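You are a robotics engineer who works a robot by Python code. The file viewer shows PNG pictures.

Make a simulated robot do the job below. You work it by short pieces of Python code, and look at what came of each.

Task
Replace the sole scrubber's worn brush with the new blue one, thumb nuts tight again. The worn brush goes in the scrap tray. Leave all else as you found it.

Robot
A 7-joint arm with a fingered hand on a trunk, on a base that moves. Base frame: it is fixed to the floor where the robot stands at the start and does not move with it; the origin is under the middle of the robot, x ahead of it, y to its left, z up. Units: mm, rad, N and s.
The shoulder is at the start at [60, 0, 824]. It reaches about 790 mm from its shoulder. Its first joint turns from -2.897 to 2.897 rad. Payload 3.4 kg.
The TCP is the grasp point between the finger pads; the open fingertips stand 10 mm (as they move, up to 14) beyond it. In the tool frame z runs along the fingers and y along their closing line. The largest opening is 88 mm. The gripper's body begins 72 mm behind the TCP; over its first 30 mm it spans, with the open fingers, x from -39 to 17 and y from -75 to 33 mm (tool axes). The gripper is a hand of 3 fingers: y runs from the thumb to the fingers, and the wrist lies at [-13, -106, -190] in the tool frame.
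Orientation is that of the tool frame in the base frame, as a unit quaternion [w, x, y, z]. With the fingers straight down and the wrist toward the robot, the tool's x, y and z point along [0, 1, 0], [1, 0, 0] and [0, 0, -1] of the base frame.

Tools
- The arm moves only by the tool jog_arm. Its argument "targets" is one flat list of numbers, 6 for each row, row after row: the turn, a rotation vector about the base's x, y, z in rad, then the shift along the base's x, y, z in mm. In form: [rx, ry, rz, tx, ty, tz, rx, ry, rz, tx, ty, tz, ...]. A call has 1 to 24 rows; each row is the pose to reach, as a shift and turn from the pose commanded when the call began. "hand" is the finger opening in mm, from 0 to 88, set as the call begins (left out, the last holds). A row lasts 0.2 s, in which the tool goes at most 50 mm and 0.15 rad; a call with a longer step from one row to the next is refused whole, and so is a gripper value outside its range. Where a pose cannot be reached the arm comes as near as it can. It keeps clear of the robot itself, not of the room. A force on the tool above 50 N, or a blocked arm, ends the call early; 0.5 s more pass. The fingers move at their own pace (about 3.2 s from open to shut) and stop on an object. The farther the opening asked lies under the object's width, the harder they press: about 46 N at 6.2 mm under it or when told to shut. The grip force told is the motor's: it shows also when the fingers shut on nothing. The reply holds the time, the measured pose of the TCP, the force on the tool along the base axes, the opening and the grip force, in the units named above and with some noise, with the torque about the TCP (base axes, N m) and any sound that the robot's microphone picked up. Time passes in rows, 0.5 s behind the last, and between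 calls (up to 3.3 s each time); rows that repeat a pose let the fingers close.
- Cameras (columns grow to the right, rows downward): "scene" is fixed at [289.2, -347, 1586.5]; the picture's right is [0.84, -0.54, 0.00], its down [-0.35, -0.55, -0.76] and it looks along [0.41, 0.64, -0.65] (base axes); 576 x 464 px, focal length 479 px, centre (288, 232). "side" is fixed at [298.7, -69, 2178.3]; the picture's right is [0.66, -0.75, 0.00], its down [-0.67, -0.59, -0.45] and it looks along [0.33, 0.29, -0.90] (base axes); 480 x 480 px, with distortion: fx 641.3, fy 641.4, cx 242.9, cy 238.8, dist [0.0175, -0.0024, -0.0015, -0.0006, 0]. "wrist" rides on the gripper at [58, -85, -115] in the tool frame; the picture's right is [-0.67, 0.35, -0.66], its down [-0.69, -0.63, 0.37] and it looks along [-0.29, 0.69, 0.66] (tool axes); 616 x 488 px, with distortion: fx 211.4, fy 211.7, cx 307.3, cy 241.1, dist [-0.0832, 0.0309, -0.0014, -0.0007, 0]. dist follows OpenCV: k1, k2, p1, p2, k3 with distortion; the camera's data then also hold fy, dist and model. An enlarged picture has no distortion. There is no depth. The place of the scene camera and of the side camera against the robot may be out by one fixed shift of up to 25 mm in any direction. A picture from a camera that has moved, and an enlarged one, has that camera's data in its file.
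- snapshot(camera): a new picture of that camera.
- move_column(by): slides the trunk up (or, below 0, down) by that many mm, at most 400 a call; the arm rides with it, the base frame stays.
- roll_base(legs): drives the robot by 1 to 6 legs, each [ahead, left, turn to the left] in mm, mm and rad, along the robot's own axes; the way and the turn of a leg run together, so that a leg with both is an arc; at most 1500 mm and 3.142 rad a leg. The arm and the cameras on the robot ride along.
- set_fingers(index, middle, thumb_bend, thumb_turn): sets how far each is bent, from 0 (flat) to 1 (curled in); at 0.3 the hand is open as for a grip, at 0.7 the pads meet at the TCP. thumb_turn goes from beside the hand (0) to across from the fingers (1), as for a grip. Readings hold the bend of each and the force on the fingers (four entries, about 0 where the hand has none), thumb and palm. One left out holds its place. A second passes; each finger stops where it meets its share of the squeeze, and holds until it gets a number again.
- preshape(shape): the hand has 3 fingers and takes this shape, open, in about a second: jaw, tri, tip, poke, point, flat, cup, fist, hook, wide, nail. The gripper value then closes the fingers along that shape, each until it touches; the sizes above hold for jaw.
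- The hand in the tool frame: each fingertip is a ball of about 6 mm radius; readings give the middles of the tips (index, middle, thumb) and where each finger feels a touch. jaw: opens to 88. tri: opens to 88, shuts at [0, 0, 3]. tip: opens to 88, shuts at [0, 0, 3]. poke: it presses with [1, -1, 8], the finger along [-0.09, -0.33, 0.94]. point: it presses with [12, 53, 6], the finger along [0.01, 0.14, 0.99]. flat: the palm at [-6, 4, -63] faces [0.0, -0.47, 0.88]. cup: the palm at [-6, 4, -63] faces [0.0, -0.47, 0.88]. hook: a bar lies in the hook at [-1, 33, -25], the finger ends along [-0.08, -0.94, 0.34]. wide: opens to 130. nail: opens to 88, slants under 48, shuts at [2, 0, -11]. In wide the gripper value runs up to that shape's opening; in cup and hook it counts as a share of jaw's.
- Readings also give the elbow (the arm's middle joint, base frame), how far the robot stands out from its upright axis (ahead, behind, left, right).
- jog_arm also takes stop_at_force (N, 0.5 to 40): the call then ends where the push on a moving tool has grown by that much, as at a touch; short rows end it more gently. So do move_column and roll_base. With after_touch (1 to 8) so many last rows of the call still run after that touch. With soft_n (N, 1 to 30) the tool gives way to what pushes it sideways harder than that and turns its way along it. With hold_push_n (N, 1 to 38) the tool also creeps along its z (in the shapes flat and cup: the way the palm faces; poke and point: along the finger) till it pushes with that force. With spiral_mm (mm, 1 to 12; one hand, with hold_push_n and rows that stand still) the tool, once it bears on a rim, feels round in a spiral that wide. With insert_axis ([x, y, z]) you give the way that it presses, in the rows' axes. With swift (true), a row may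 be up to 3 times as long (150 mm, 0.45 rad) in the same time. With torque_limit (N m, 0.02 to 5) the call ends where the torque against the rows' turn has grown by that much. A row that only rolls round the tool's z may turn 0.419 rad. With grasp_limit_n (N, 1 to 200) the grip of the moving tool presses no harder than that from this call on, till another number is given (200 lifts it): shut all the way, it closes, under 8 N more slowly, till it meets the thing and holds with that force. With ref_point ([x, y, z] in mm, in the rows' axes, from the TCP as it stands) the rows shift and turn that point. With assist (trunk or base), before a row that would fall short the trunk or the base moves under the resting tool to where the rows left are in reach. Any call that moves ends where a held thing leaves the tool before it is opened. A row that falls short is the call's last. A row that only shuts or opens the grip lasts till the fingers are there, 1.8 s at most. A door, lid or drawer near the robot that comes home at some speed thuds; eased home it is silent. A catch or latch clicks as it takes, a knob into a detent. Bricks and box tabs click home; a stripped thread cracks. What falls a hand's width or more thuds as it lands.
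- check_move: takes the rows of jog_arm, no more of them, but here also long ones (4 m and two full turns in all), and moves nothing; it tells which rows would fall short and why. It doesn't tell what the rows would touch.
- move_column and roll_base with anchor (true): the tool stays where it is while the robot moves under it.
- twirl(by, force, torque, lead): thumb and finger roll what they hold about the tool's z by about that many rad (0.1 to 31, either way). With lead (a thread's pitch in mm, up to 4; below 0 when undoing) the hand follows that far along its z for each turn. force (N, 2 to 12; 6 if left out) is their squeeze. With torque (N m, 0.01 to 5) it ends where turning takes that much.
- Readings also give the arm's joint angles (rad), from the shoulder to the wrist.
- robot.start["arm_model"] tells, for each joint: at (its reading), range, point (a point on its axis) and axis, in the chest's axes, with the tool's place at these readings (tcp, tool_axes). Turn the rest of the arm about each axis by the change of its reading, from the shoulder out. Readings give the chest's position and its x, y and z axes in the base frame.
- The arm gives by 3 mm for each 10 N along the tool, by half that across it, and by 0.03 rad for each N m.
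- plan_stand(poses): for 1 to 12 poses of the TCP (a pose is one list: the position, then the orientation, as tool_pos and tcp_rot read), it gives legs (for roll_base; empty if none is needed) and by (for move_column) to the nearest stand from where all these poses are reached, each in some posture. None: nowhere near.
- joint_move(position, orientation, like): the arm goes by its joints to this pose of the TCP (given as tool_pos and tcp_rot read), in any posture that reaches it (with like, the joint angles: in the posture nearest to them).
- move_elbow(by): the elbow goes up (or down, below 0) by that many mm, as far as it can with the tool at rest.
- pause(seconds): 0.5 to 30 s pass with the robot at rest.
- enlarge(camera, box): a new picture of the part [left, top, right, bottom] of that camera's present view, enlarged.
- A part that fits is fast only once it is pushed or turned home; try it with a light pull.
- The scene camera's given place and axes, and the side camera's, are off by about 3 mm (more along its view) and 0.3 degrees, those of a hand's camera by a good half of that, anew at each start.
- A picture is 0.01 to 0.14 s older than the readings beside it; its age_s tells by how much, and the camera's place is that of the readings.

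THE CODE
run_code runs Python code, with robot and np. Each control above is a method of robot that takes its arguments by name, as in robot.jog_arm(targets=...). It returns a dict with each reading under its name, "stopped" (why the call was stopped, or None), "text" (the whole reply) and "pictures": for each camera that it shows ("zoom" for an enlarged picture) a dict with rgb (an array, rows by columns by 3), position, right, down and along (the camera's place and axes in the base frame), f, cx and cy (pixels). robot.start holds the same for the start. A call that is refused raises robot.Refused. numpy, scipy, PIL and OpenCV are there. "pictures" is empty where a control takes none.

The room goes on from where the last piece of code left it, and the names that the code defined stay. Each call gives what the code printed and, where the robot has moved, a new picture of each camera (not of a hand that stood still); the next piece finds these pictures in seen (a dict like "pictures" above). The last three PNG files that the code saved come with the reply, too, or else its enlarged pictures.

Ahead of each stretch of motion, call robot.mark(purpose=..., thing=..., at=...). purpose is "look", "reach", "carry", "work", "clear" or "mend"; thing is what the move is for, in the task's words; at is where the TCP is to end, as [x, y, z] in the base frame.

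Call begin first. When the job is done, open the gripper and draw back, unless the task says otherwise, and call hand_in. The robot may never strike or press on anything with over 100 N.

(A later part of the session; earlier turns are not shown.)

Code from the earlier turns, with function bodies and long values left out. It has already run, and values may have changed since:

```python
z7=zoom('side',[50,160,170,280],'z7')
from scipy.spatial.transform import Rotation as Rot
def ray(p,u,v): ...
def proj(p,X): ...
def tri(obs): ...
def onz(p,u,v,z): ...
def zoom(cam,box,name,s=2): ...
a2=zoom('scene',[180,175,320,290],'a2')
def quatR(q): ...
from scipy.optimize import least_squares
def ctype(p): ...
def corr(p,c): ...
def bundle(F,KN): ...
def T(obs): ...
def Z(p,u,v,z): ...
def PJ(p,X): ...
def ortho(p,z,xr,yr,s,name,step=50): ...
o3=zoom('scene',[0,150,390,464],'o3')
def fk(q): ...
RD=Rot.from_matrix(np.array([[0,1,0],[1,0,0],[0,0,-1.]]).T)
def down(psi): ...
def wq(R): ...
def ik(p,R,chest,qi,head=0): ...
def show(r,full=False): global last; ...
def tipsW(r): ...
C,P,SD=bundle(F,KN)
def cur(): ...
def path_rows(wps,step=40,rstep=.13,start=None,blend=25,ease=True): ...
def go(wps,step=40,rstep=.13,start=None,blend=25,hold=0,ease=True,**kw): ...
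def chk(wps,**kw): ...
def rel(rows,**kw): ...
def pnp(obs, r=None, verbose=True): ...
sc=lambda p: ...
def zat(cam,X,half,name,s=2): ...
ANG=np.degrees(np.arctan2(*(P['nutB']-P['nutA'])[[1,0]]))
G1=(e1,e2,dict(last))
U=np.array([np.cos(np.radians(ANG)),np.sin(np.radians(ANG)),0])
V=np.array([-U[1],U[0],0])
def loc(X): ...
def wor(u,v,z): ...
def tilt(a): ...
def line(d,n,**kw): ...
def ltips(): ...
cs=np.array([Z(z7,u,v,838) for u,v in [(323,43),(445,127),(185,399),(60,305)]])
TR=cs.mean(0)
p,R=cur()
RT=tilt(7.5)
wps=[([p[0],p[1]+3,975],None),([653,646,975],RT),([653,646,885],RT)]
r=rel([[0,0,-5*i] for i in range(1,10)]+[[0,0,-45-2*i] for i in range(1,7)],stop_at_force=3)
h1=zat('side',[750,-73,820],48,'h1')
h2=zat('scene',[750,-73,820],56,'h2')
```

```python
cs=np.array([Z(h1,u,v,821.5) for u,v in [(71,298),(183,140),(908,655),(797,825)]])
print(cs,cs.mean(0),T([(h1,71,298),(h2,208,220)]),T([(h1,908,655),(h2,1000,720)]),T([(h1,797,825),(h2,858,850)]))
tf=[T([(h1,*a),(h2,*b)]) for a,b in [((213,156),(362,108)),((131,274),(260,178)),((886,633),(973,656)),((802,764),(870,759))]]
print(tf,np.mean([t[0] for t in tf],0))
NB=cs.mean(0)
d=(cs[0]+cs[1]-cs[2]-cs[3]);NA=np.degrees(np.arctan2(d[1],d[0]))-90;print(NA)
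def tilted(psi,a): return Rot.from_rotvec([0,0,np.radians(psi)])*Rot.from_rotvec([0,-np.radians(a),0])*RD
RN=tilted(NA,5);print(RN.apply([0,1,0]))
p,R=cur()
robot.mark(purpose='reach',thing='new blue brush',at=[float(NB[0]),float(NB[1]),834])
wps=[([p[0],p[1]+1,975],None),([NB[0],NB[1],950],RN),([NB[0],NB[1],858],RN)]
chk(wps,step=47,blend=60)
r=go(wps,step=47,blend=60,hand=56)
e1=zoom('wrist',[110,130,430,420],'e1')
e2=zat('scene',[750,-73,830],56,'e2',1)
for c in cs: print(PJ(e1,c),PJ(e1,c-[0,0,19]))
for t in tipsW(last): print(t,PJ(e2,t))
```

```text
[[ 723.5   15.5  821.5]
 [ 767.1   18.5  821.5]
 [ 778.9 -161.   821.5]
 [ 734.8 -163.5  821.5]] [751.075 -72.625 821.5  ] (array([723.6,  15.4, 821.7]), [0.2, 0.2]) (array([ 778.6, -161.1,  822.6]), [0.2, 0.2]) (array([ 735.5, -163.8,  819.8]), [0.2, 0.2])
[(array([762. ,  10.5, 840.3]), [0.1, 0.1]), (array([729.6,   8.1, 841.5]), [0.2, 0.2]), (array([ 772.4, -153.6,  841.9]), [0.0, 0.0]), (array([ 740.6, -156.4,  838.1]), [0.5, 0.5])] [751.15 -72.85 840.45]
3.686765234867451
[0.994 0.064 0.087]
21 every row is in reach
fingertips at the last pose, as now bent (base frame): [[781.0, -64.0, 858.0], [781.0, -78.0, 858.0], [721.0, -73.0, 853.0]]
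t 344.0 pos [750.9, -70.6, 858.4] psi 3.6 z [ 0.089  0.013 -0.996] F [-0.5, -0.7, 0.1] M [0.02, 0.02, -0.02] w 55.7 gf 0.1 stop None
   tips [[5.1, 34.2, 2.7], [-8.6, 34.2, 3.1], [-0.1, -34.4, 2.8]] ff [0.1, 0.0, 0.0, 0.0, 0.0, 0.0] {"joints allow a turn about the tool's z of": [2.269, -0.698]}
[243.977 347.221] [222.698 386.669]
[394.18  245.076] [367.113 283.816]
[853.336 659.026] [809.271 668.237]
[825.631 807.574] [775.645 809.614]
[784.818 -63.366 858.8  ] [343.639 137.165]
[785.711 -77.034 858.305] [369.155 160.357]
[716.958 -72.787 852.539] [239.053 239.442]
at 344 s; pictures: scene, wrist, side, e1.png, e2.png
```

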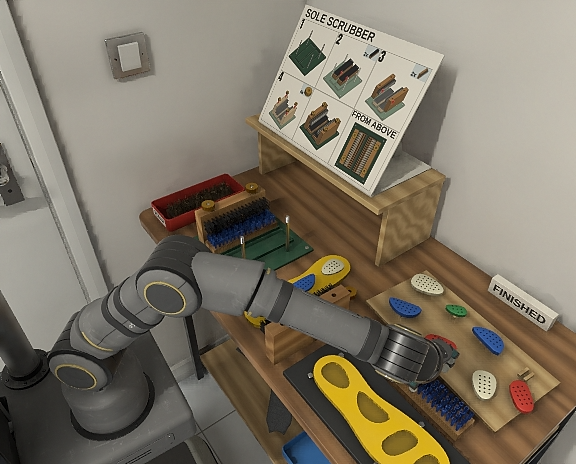

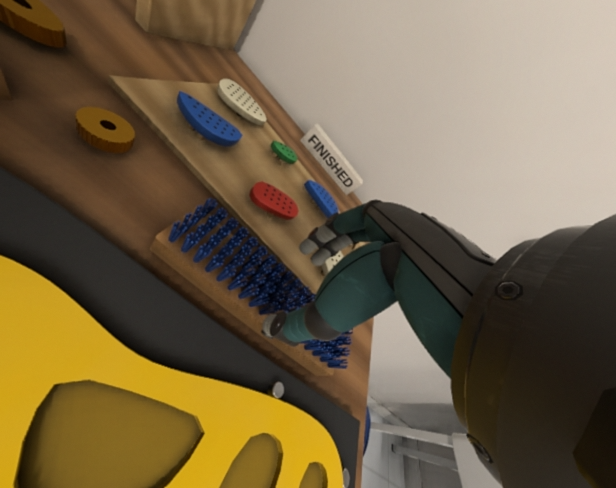

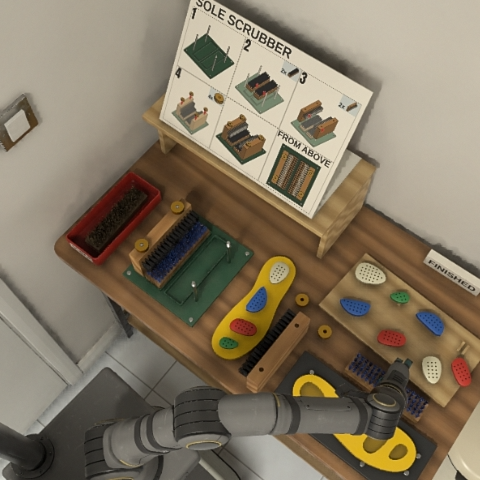

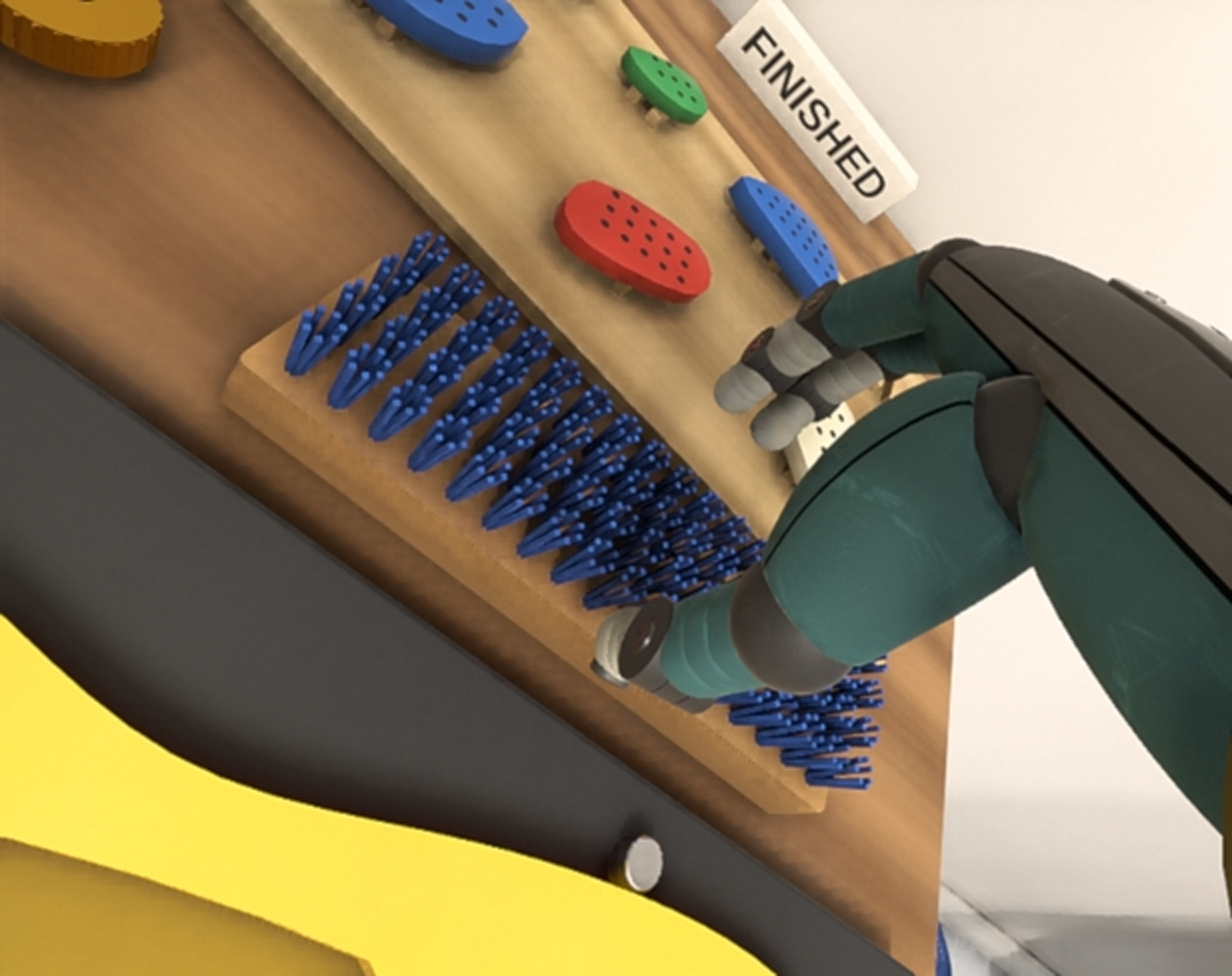

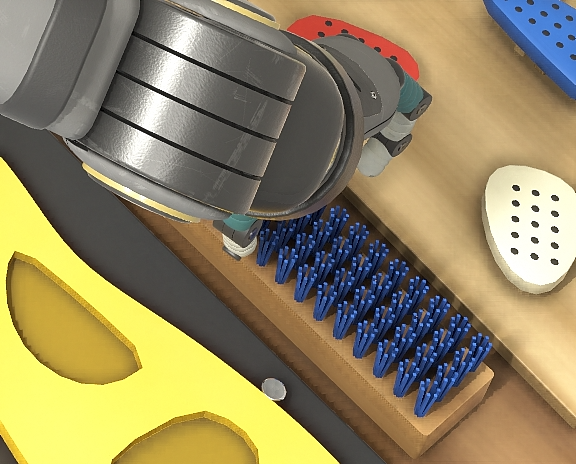

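```python
go([([NB[0],NB[1]+.3,833.8],RN)],step=10)
rel([[0,0,0]],hand=0,grasp_limit_n=15)
print(tipsW(last))
e1=zoom('wrist',[110,130,430,420],'e1')
e2=zat('scene',[750,-73,830],56,'e2',1)
G2=(e1,e2,dict(last))
```

```text
t 345.4 pos [751.1, -72.0, 833.5] psi 3.6 z [ 0.082  0.005 -0.997] F [-0.7, 0.1, 0.6] M [0.03, -0.01, -0.01] w 55.7 gf 0.1 stop None
   tips [[5.1, 34.2, 2.7], [-8.6, 34.2, 3.1], [-0.1, -34.4, 2.8]] ff [0.0, 0.1, 0.0, 0.1, 0.0, 0.0] {"joints allow a turn about the tool's z of": [2.269, -0.698]}
t 347.2 pos [751.2, -71.8, 833.3] psi 3.6 z [ 0.082  0.005 -0.997] F [0.4, -0.4, -0.5] M [0.01, 0.02, 0.04] w 33.9 gf 14.6 stop None
   tips [[5.1, 22.0, 2.9], [-10.5, 22.6, 3.1], [0.1, -25.1, 2.5]] ff [9.1, 5.0, 0.0, 0.0, 14.1, 0.0] {'mean force': [0.0, 0.07, -0.04], 'touch': [[5.4, 18.2, 2.8], [-10.3, 19.2, 3.3], [0.0, -21.6, 3.6]], "joints allow a turn about the tool's z of": [2.269, -0.698]}
[array([773.003, -65.329, 832.216]), array([774.588, -80.861, 832.061]), array([726.431, -73.244, 828.75 ])]
at 347 s; pictures: scene, wrist, side, e1.png, e2.png
```

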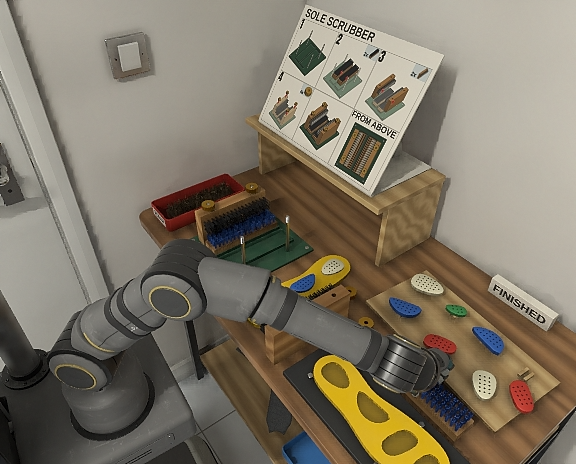

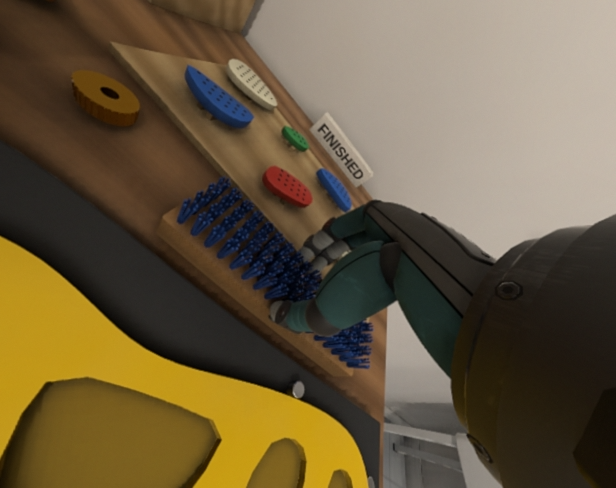

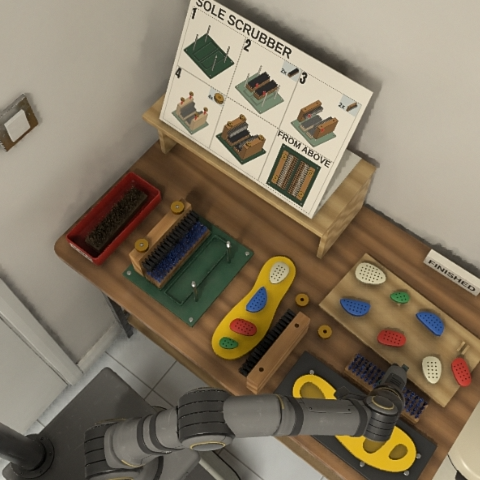

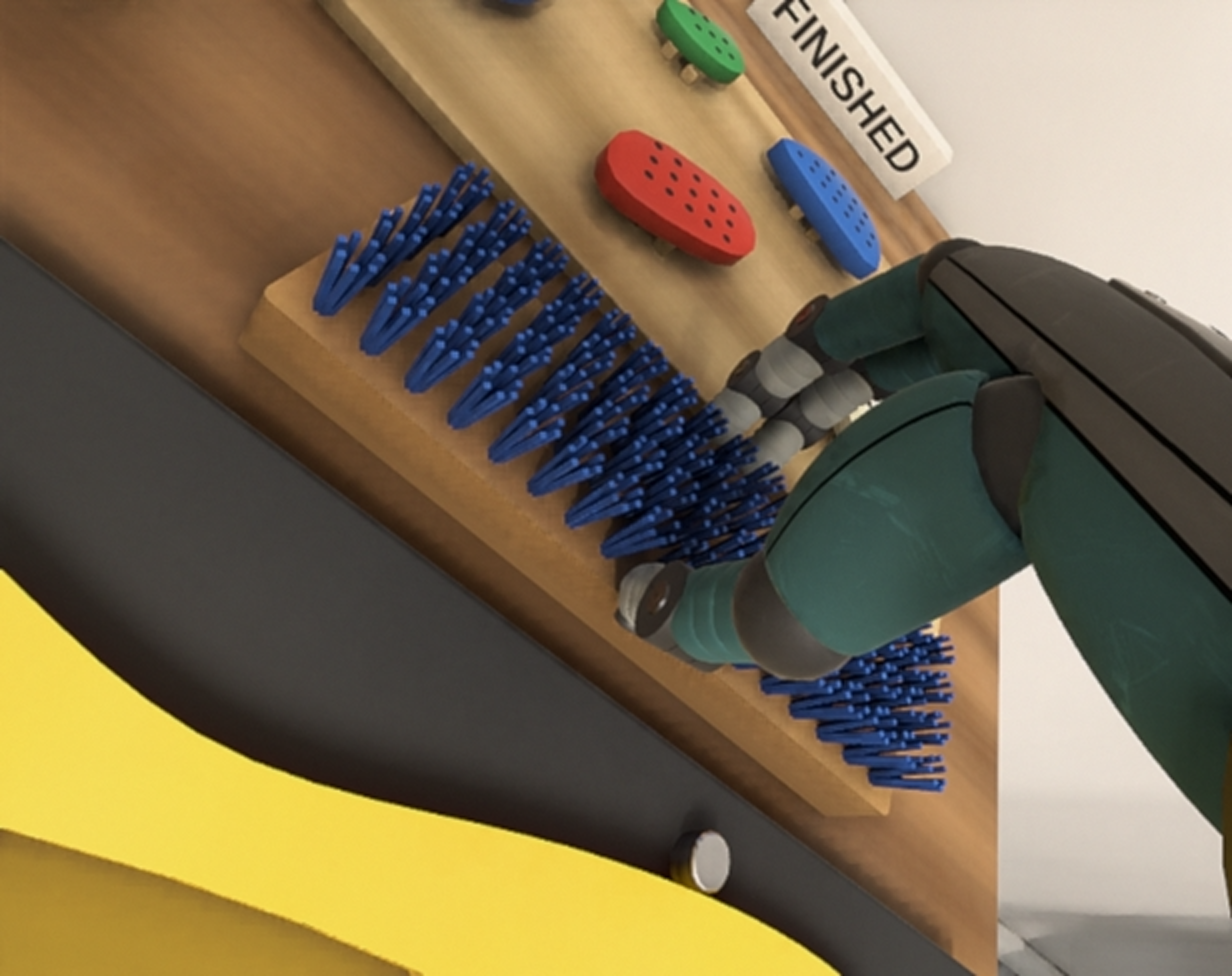

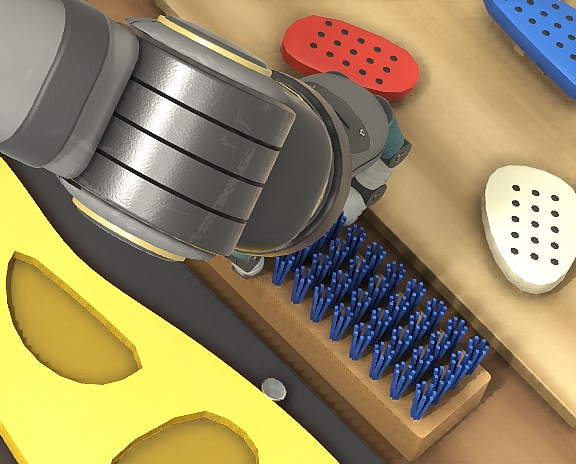

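```python
p,R=cur()
RP=Rot.from_rotvec([0,0,np.radians(90+ANG-NA)])*R
W=wor(0.8,-29,858)
robot.mark(purpose='carry',thing='new blue brush',at=wor(0.8,-29,840.6).tolist())
wps=[([p[0],p[1],975],Rot.from_rotvec([0,0,.1])*R),([W[0],W[1],985],RP),(W,RP)]
chk(wps,step=36,blend=45)
r=go(wps,step=36,blend=45);ltips()
e1=zoom('wrist',[110,130,430,420],'e1')
e2=zat('scene',wor(0,-30,850),48,'e2')
e3=zat('side',wor(0,-30,830),55,'e3')
```

```text
22 every row is in reach
fingertips at the last pose, as now bent (base frame): [[682.0, 433.0, 857.0], [697.0, 435.0, 858.0], [690.0, 387.0, 855.0]]
t 352.2 pos [689.1, 412.7, 857.8] psi 93.7 z [-0.005  0.082 -0.997] F [-0.2, -0.2, -1.6] M [-0.02, -0.01, 0.02] w 33.5 gf 15.1 stop None
   tips [[5.1, 22.0, 2.9], [-10.5, 22.6, 3.1], [0.1, -25.1, 2.5]] ff [9.3, 4.8, 0.0, 0.0, 14.2, 0.0] {'touch': [[5.1, 19.0, 3.0], [-10.5, 18.5, 2.8], [0.1, -20.4, 3.6]], "joints allow a turn about the tool's z of": [1.047, -1.396]}
tcp [  2.4 -28.6 857.8] tips [array([ -2.7,  -6.4, 856.7]), array([ 13. ,  -5.9, 856.6]), array([  2.2, -53.4, 853.3])]
at 352 s; pictures: scene, wrist, side, e1.png, e2.png, e3.png
```

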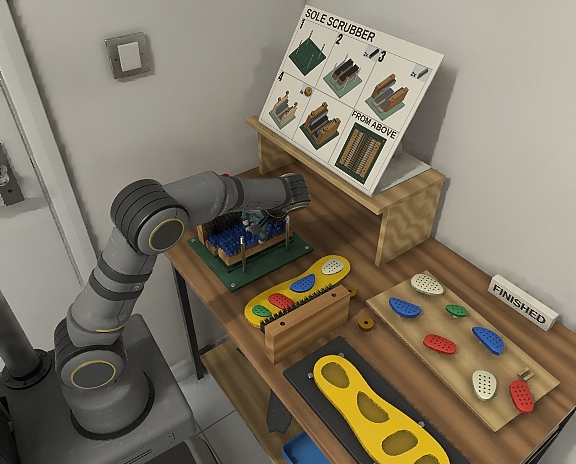

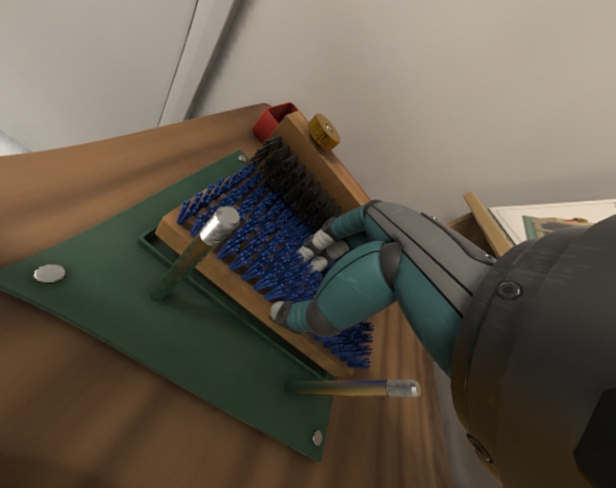

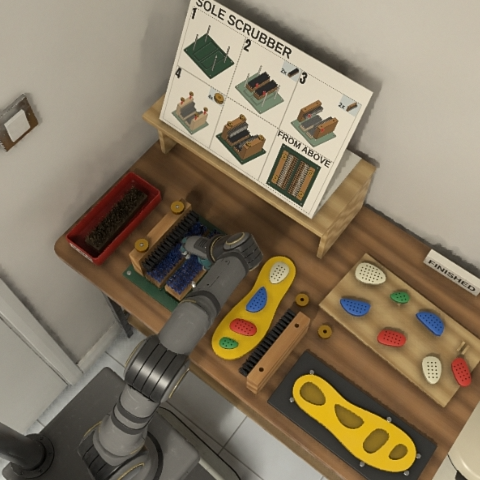

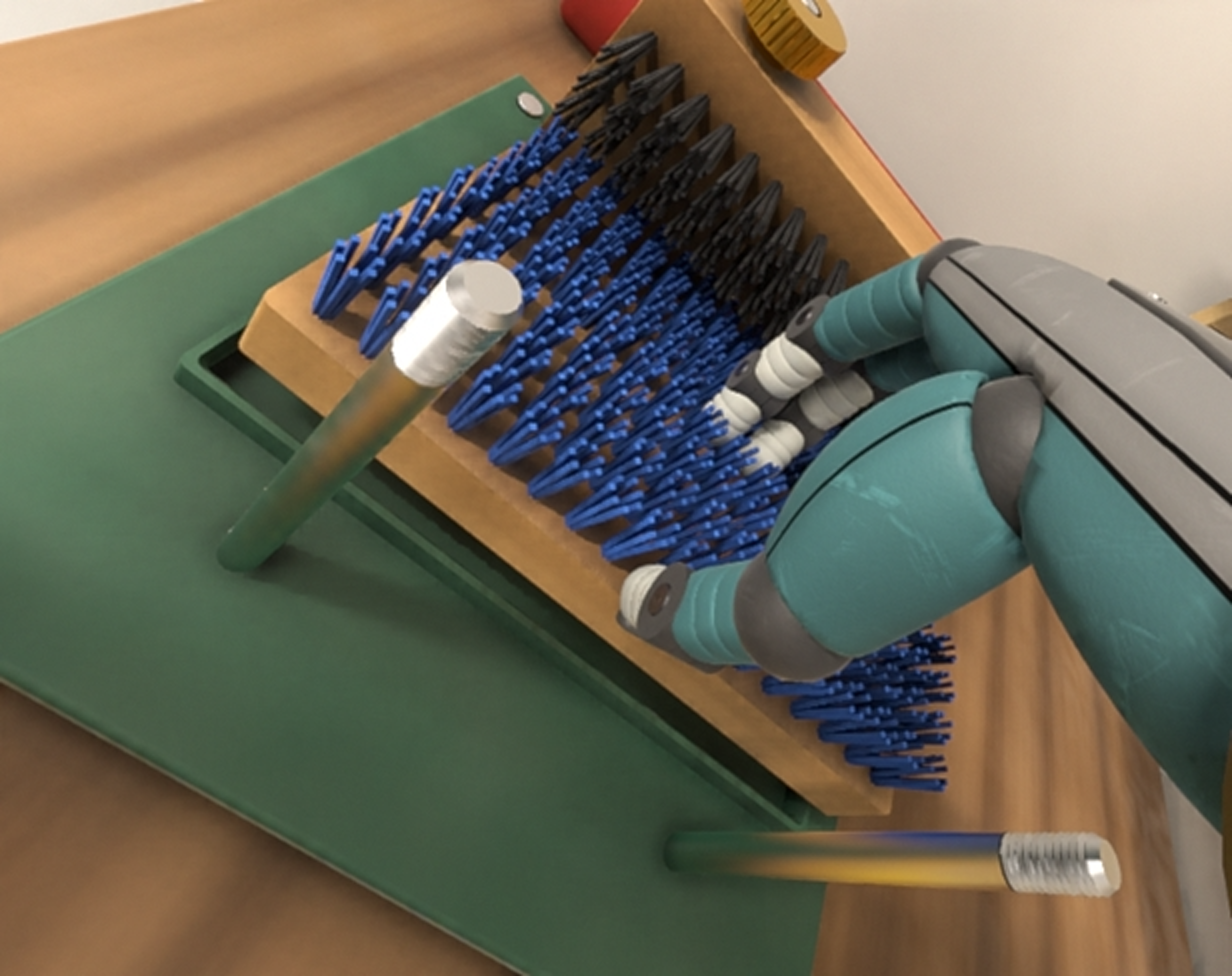

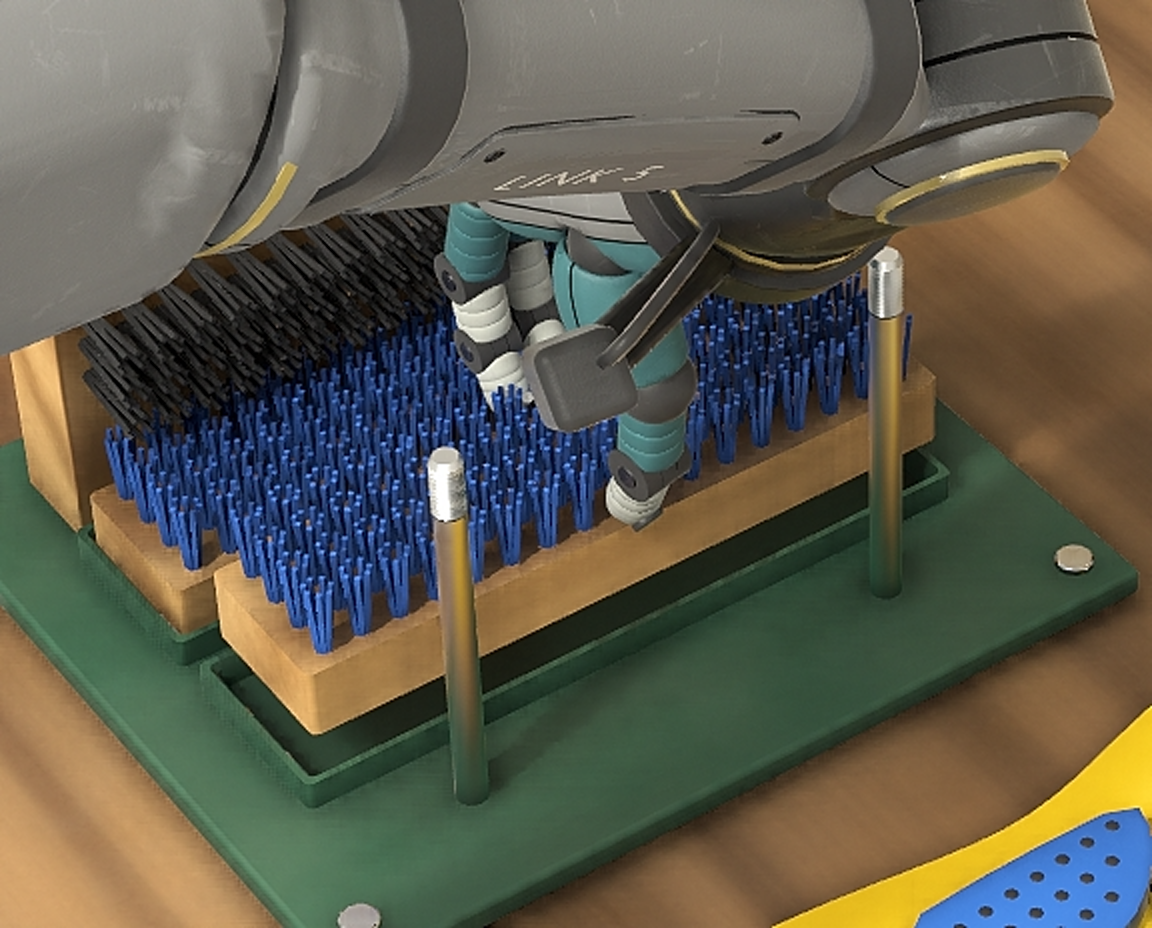

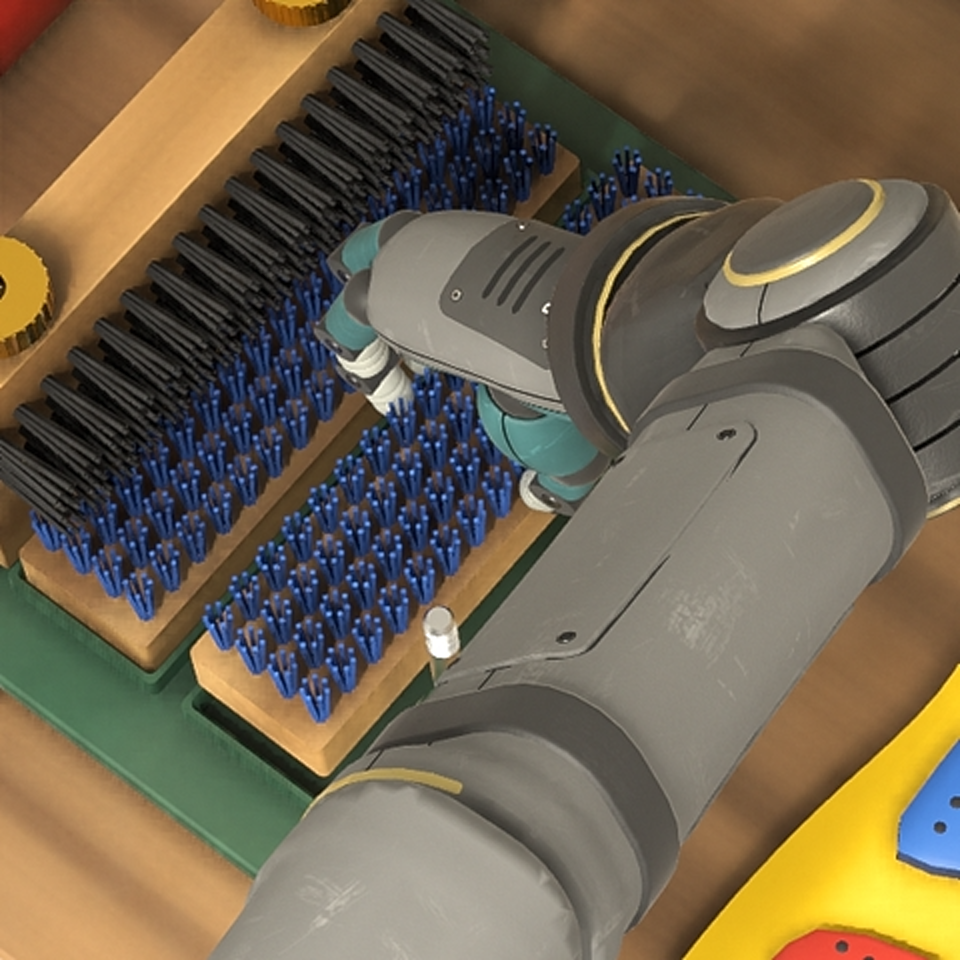

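```python
def fit2(fixed,moving,c0,r=None,dims=None):
    # fixed: (pic,u,v,X world); moving: (pic,u,v,local point in scrubber axes); c0 first guess of centre
    r=r or last;tcp=np.array(r['tool_pos']);RS=Rot.from_rotvec([0,0,np.radians(ANG)])
    def cam(p,x):
        q=corr(p,C);t=ctype(p)
        if t==2:
            Rr=Rot.from_rotvec(x[3:6]);q['position']=tcp+x[:3]+Rr.apply(q['position']-tcp)
            for k in('right','down','along'): q[k]=Rr.apply(q[k])
        else: q['position']=q['position']+q['right']*x[12+2*t]+q['down']*x[13+2*t]
        return q
    def res(x):
        o=[x[:3]/1.5,x[3:6]/.006,x[6:9]/8,x[9:12]/.03,x[12:16]/.5]
        for p,u,v,X in fixed:
            q=cam(p,x);o.append((proj(q,X)-[u,v])*np.linalg.norm(X-q['position'])/p['f']/.35)
        for p,u,v,L in moving:
            X=c0+RS.apply(x[6:9]+Rot.from_rotvec(x[9:12]).apply(L))
            q=cam(p,x);o.append((proj(q,X)-[u,v])*np.linalg.norm(X-q['position'])/p['f']/.35)
        return np.concatenate(o)
    s=least_squares(res,np.zeros(16),x_scale='jac');x=s.x
    print('hand dx',x[:3].round(2),'dr',x[3:6].round(4));print('offset uvz',x[6:9].round(2),'rot deg',np.degrees(x[9:12]).round(2));print('res',(s.fun[16:]*.35).round(1))
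    return x
PU,PV=0.9,-29.4
pk=lambda a,b:wor(PU+a,PV+b,816)
fixed=[(e1,181,361,pk(-93,-25)),(e1,804,829,pk(93,-25)),(e2,311,786,pk(-93,-25)),(e2,198,667,pk(-93,25)),(e2,949,473,pk(93,-25)),(e3,180,704,pk(-93,25)),
(e1,491,288,P['nutA']),(e1,1110,866,P['nutB']),(e1,530,104,P['scr_nl']),(e2,444,456,P['nutA']),(e2,886,255,P['nutB']),(e3,440,618,P['nutA'])]
H=19.5
moving=[(e1,236,345,[-90,-22,0]),(e1,265,291,[-90,-22,H]),(e1,826,816,[90,-22,0]),(e1,893,816,[90,-22,H]),
(e2,317,738,[-90,-22,0]),(e2,313,674,[-90,-22,H]),(e2,213,572,[-90,22,H]),(e2,219,635,[-90,22,0]),(e2,937,376,[90,-22,H]),(e2,935,438,[90,-22,0]),
(e3,188,650,[-90,22,H]),(e3,197,684,[-90,22,0]),(e3,317,743,[-90,-22,H]),(e3,325,778,[-90,-22,0])]
x=fit2(fixed,moving,pk(0,0))
```

```text
hand dx [-0.37  2.65  0.19] dr [-0.005 -0.003 -0.003]
offset uvz [1.95 0.5  9.62] rot deg [-1.69  0.28 -0.07]
res [ 0.5  0.2 -0.6  1.2 -0.3 -0.1  0.8 -0.   0.1  0.3  0.3 -0.1 -0.1 -0.3
  0.1 -0.6  0.3 -0.6  0.1  0.  -0.5 -0.  -0.5 -0.1 -0.3 -0.1 -0.1  0.6
  1.2  0.2 -0.9 -0.8 -0.2 -0.7 -1.  -0.5 -0.2  0.1  0.4  0.   0.1  0.4
  0.7  0.2 -0.2  0.2 -0.1 -0.8  0.3  1.1  0.3 -0.3]
at 352 s; pictures: none, as the robot has not moved
```

```python
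r=line(-1.1*U-.4*V+[0,0,-6],2);ltips()
l=loc(last['tool_pos']);du,dv=0.5-l[0],-29.1-l[1]
c=du*U+dv*V
r=rel([list(c+[0,0,-1])]+[list(c+[0,0,-1-2*i]) for i in range(1,8)],stop_at_force=4);ltips()
e1=zoom('wrist',[110,130,430,420],'e1')
e2=zat('scene',wor(0,-30,850),48,'e2')
e3=zat('side',wor(0,-30,830),55,'e3',1)
```

```text
t 353.0 pos [688.3, 411.5, 852.2] psi 93.6 z [-0.003  0.082 -0.997] F [0.6, -0.8, -0.7] M [0.02, 0.01, -0.02] w 33.5 gf 14.6 stop None
   tips [[5.1, 22.0, 2.9], [-10.5, 22.6, 3.1], [0.1, -25.1, 2.5]] ff [9.3, 4.9, 0.0, 0.1, 14.3, 0.0] {'touch': [[4.9, 19.4, 3.3], [-10.7, 19.3, 3.2], [0.2, -20.9, 3.3]], "joints allow a turn about the tool's z of": [1.047, -1.571]}
tcp [  1.5 -29.8 852.2] tips [array([ -3.5,  -7.6, 851.1]), array([ 12.1,  -7. , 851. ]), array([  1.3, -54.6, 847.7])]
t 355.3 pos [686.4, 411.5, 841.9] psi 93.6 z [-0.003  0.082 -0.997] F [0.2, -1.0, -0.6] M [0.01, 0.02, 0.01] w 33.0 gf 14.5 stop stopped in row 8: the force on the tool changed by as much as was asked; the commanded pose now lies on the row's line, as far along as the tool got
   tips [[5.1, 22.0, 2.9], [-10.5, 22.6, 3.1], [0.1, -25.1, 2.5]] ff [8.9, 7.3, 0.0, 0.0, 15.1, 0.1] {'touch': [[6.0, 17.8, 3.6], [-9.6, 19.2, 2.6], [0.1, -21.4, 2.7]], "joints allow a turn about the tool's z of": [1.047, -1.745], 'stopped in row 8': "the force on the tool changed by as much as was asked; the commanded pose now lies on the row's line, as far along as the tool got"}
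tcp [ -0.4 -29.6 841.9] tips [array([ -5.4,  -7.4, 840.8]), array([ 10.2,  -6.9, 840.7]), array([ -0.6, -54.4, 837.4])]
at 355 s; pictures: scene, wrist, side, e1.png, e2.png, e3.png
```

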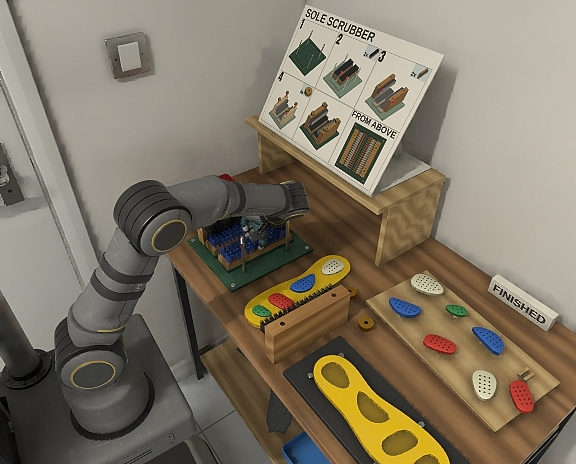

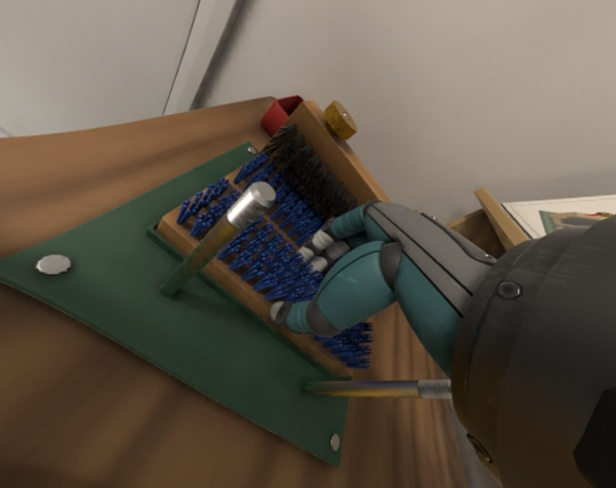

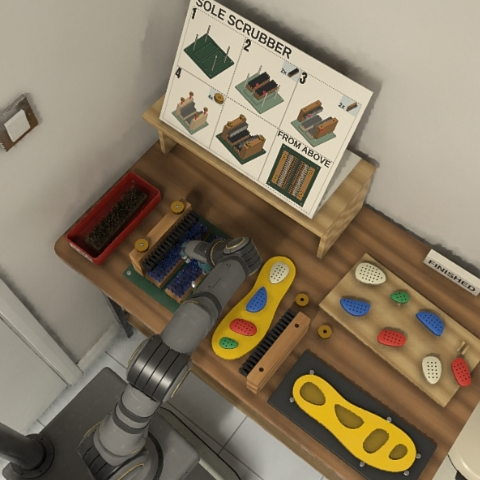

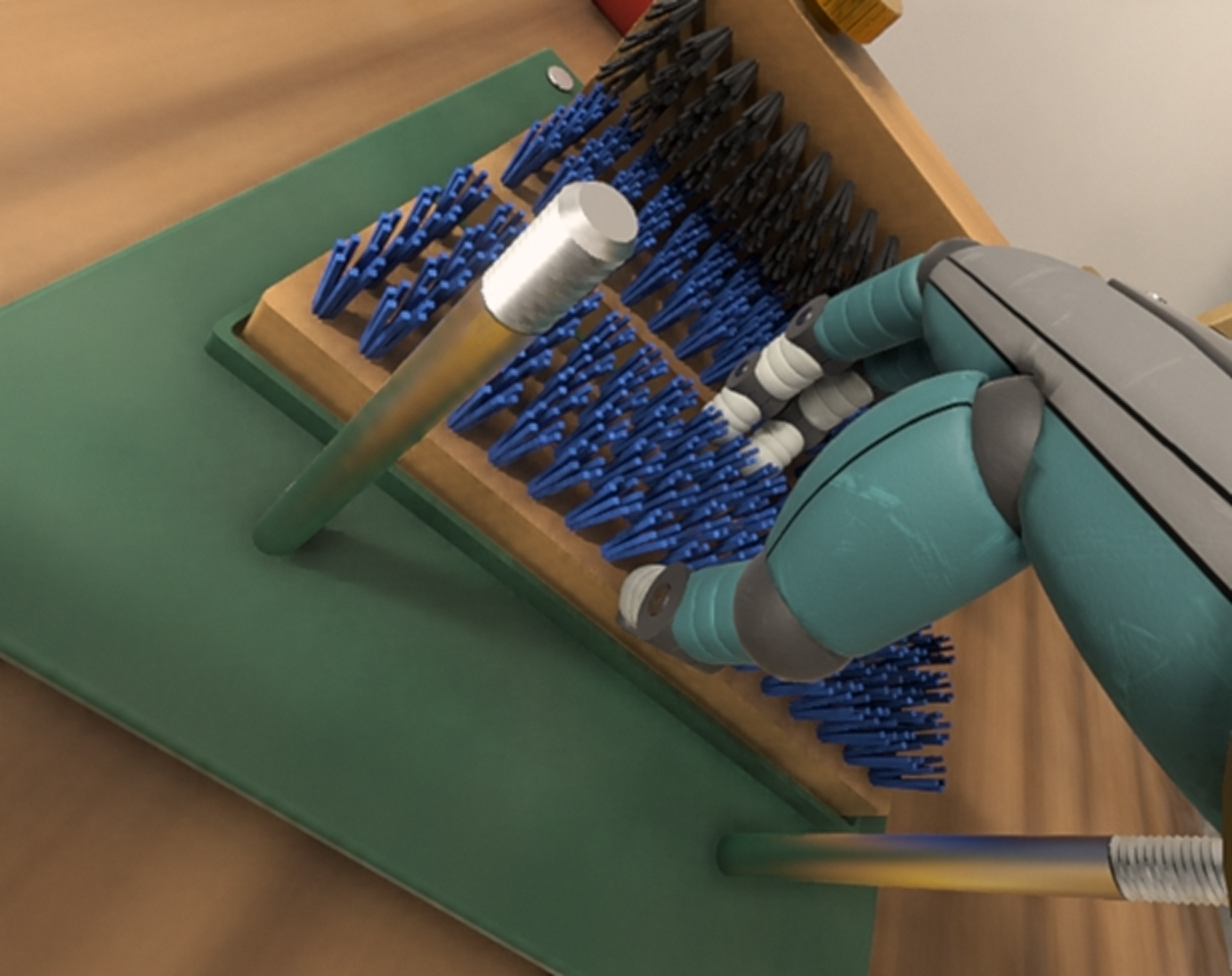

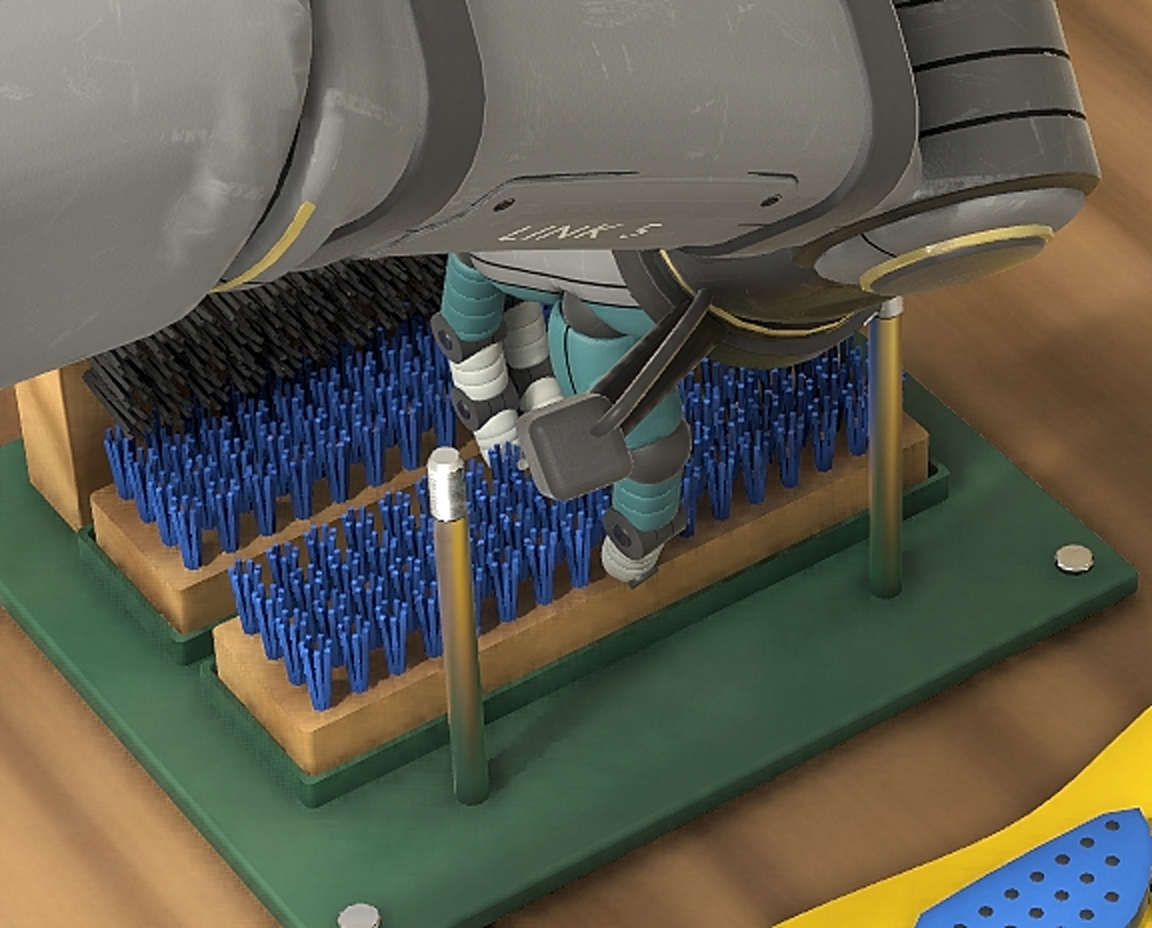

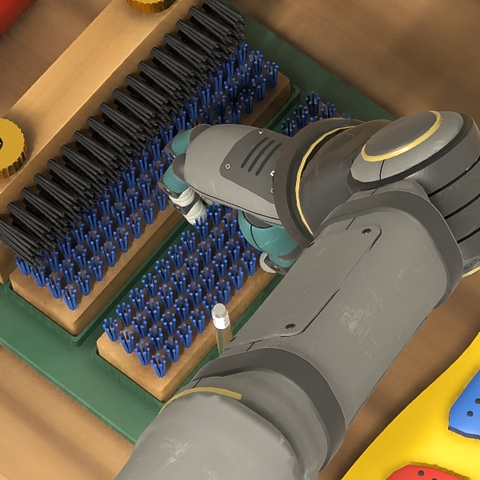

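```python
robot.mark(purpose='clear',thing='new blue brush',at=[686,410,950])
rel([list(-1.2*V)],hand=44);ltips()
h1=zat('side',[648,141,850],55,'h1')
h2=zat('scene',[648,141,850],50,'h2')
for c in ([648-60*U[0],141-60*U[1],888.7],[648+60*U[0],141+60*U[1],888.7]): print(PJ(h1,c),PJ(h2,c))
```

```text
t 356.2 pos [685.8, 410.6, 841.7] psi 93.6 z [-0.003  0.084 -0.996] F [-0.3, -2.1, 1.2] M [0.11, -0.03, 0.0] w 40.7 gf 0.1 stop None
   tips [[4.9, 26.1, 2.6], [-9.8, 25.5, 3.4], [-1.4, -29.5, 2.2]] ff [0.0, 4.4, 0.0, 0.1, 0.1, 0.0] {'touch': [None, [-9.8, 42.3, -3.0], None], "joints allow a turn about the tool's z of": [1.047, -1.92]}
tcp [ -1.1 -30.5 841.7] tips [array([ -5.8,  -4.2, 841.3]), array([  8.9,  -4.8, 840.5]), array([  0.2, -59.7, 837. ])]
[336.741 631.424] [340.338 480.009]
[636.549 241.257] [808.587 208.171]
at 356 s; pictures: scene, wrist, side, h1.png, h2.png
```

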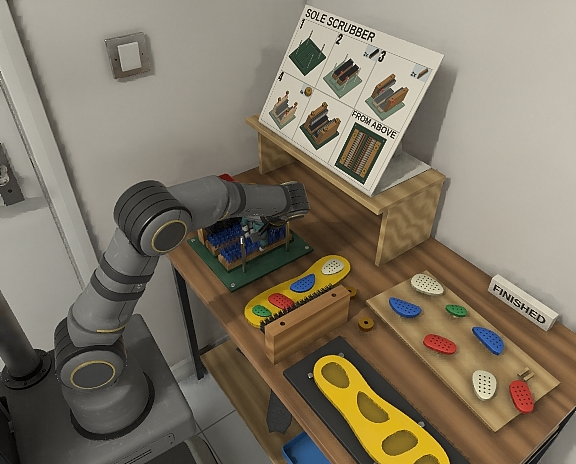

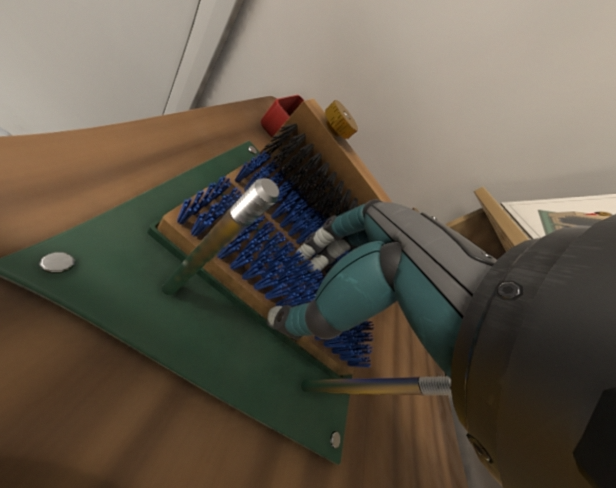

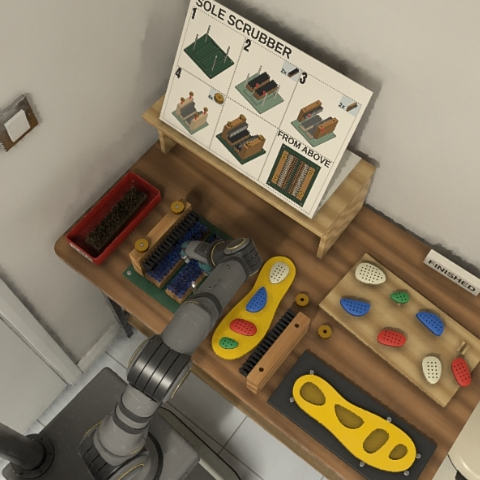

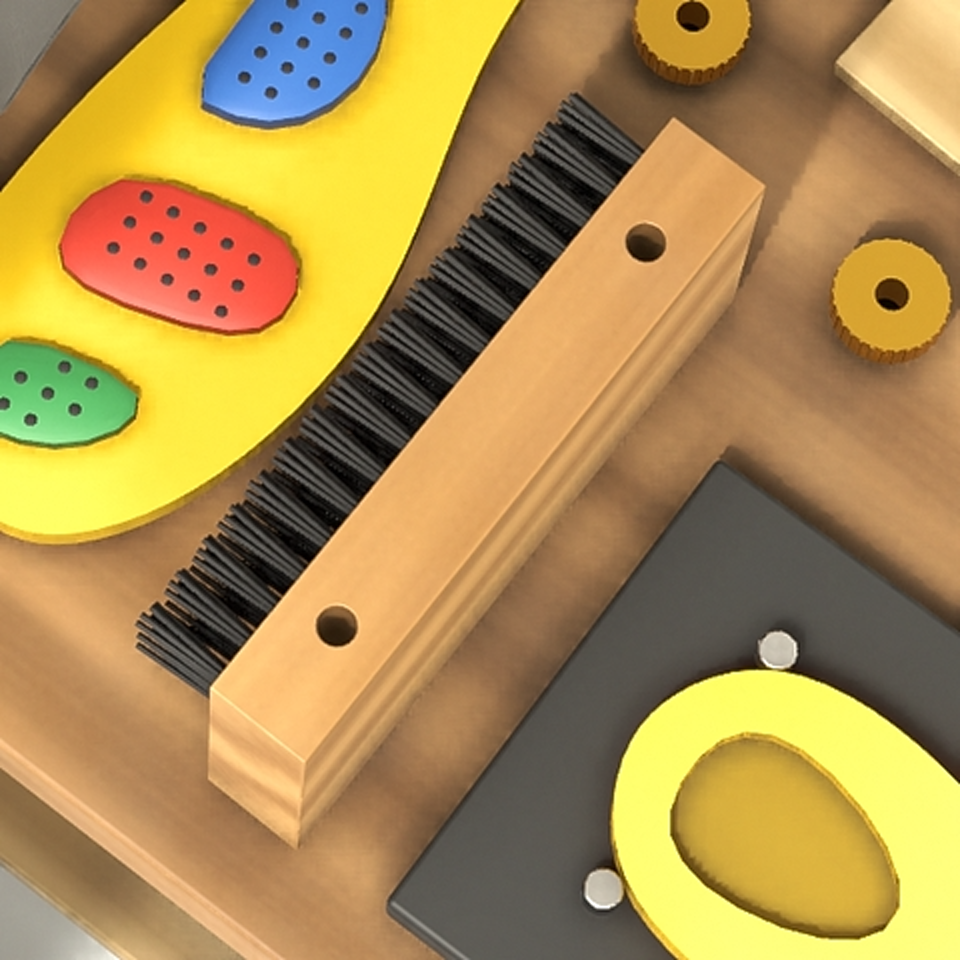

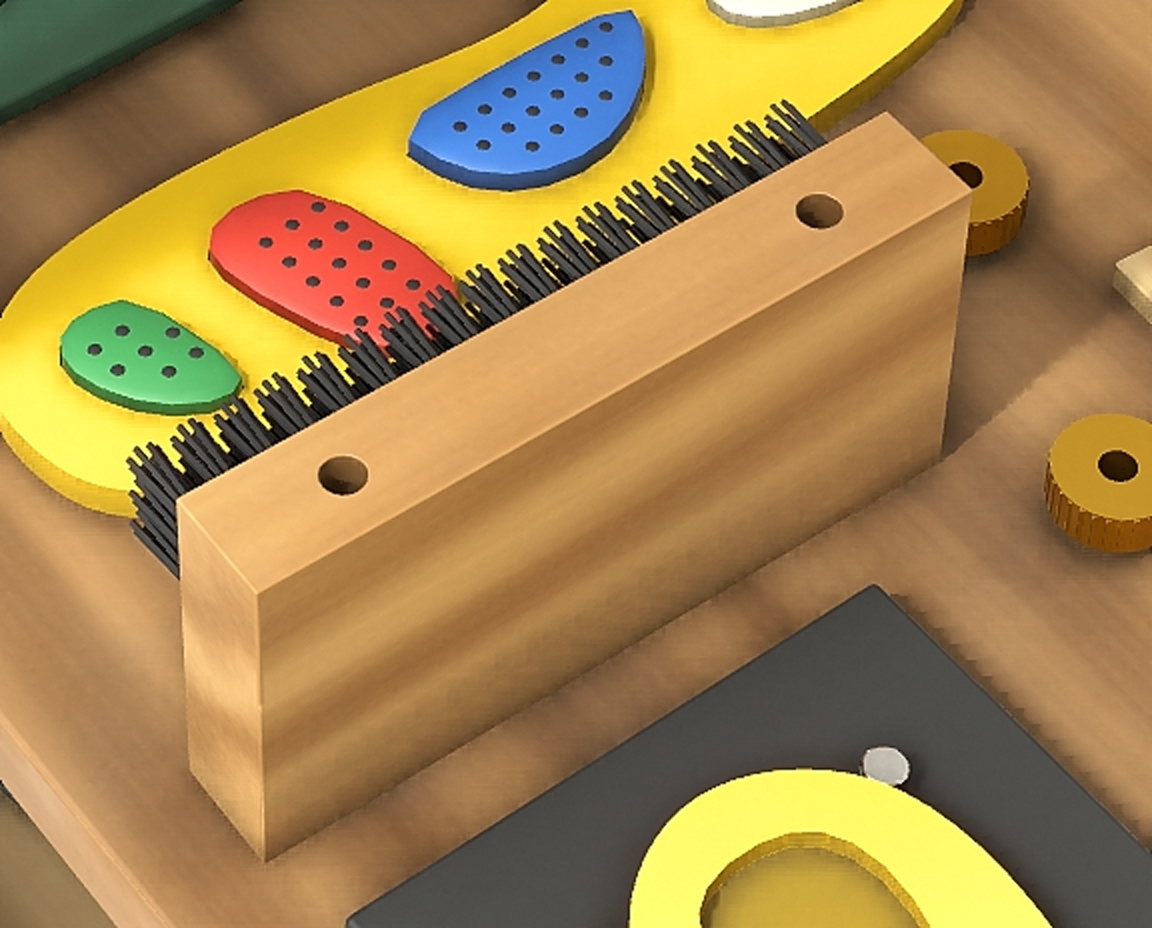

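```python
ha=T([(h1,337,626),(h2,343,474)]);hb=T([(h1,645,242),(h2,820,211)]);print(ha,hb)
SC=(ha[0]+hb[0])/2;SA=np.degrees(np.arctan2(*(hb[0]-ha[0])[[1,0]]));print(SC,SA)
robot.mark(purpose='reach',thing='side brush',at=[float(SC[0]),float(SC[1]),884])
p,R=cur()
rows1=[[0,0,0,0,0,3],[0,0,0,0,0,10]]
rows2=path_rows([([p[0],p[1],965],None),([SC[0],SC[1]+1,955],90+SA),([SC[0],SC[1]+1,903],90+SA)],start=(p+[0,0,10],R),step=32,blend=45)
rows2[:,5]+=10
r=show(robot.jog_arm(targets=np.vstack([rows1,rows2]).ravel().tolist()))
f1=zoom('side',[130,205,255,330],'f1')
go([([SC[0]+.5,SC[1],883.8],90+SA)],step=7,stop_at_force=4)
e1=zoom('wrist',[110,130,430,420],'e1')
```

```text
(array([589.1, 137.6, 889.3]), [0.1, 0.1]) (array([709.2, 143.3, 888.6]), [0.2, 0.2])
[649.15 140.45 888.95] 2.7172444887975065
t 360.3 pos [648.7, 140.8, 902.6] psi 93.2 z [ 0.  0. -1.] F [-0.6, 0.3, -0.8] M [0.02, 0.0, -0.03] w 44.7 gf 0.1 stop None
   tips [[5.2, 27.2, 3.2], [-9.8, 28.7, 4.0], [-1.4, -29.5, 2.2]] ff [0.0, 0.0, 0.1, 0.1, 0.0, 0.0] {"joints allow a turn about the tool's z of": [4.712, -1.047]}
t 361.8 pos [650.2, 140.9, 885.0] psi 92.7 z [ 0.002 -0.002 -1.   ] F [0.1, 0.5, 2.7] M [0.03, -0.03, -0.02] w 44.5 gf 0.0 stop None
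   tips [[5.2, 27.2, 3.2], [-9.8, 28.7, 4.0], [-1.4, -29.5, 2.2]] ff [0.1, 2.3, 0.0, 0.1, 0.1, 0.0] {'touch': [None, [-7.0, 28.1, 9.8], None], "joints allow a turn about the tool's z of": [2.793, -1.396]}
at 362 s; pictures: scene, wrist, side, f1.png, e1.png
```

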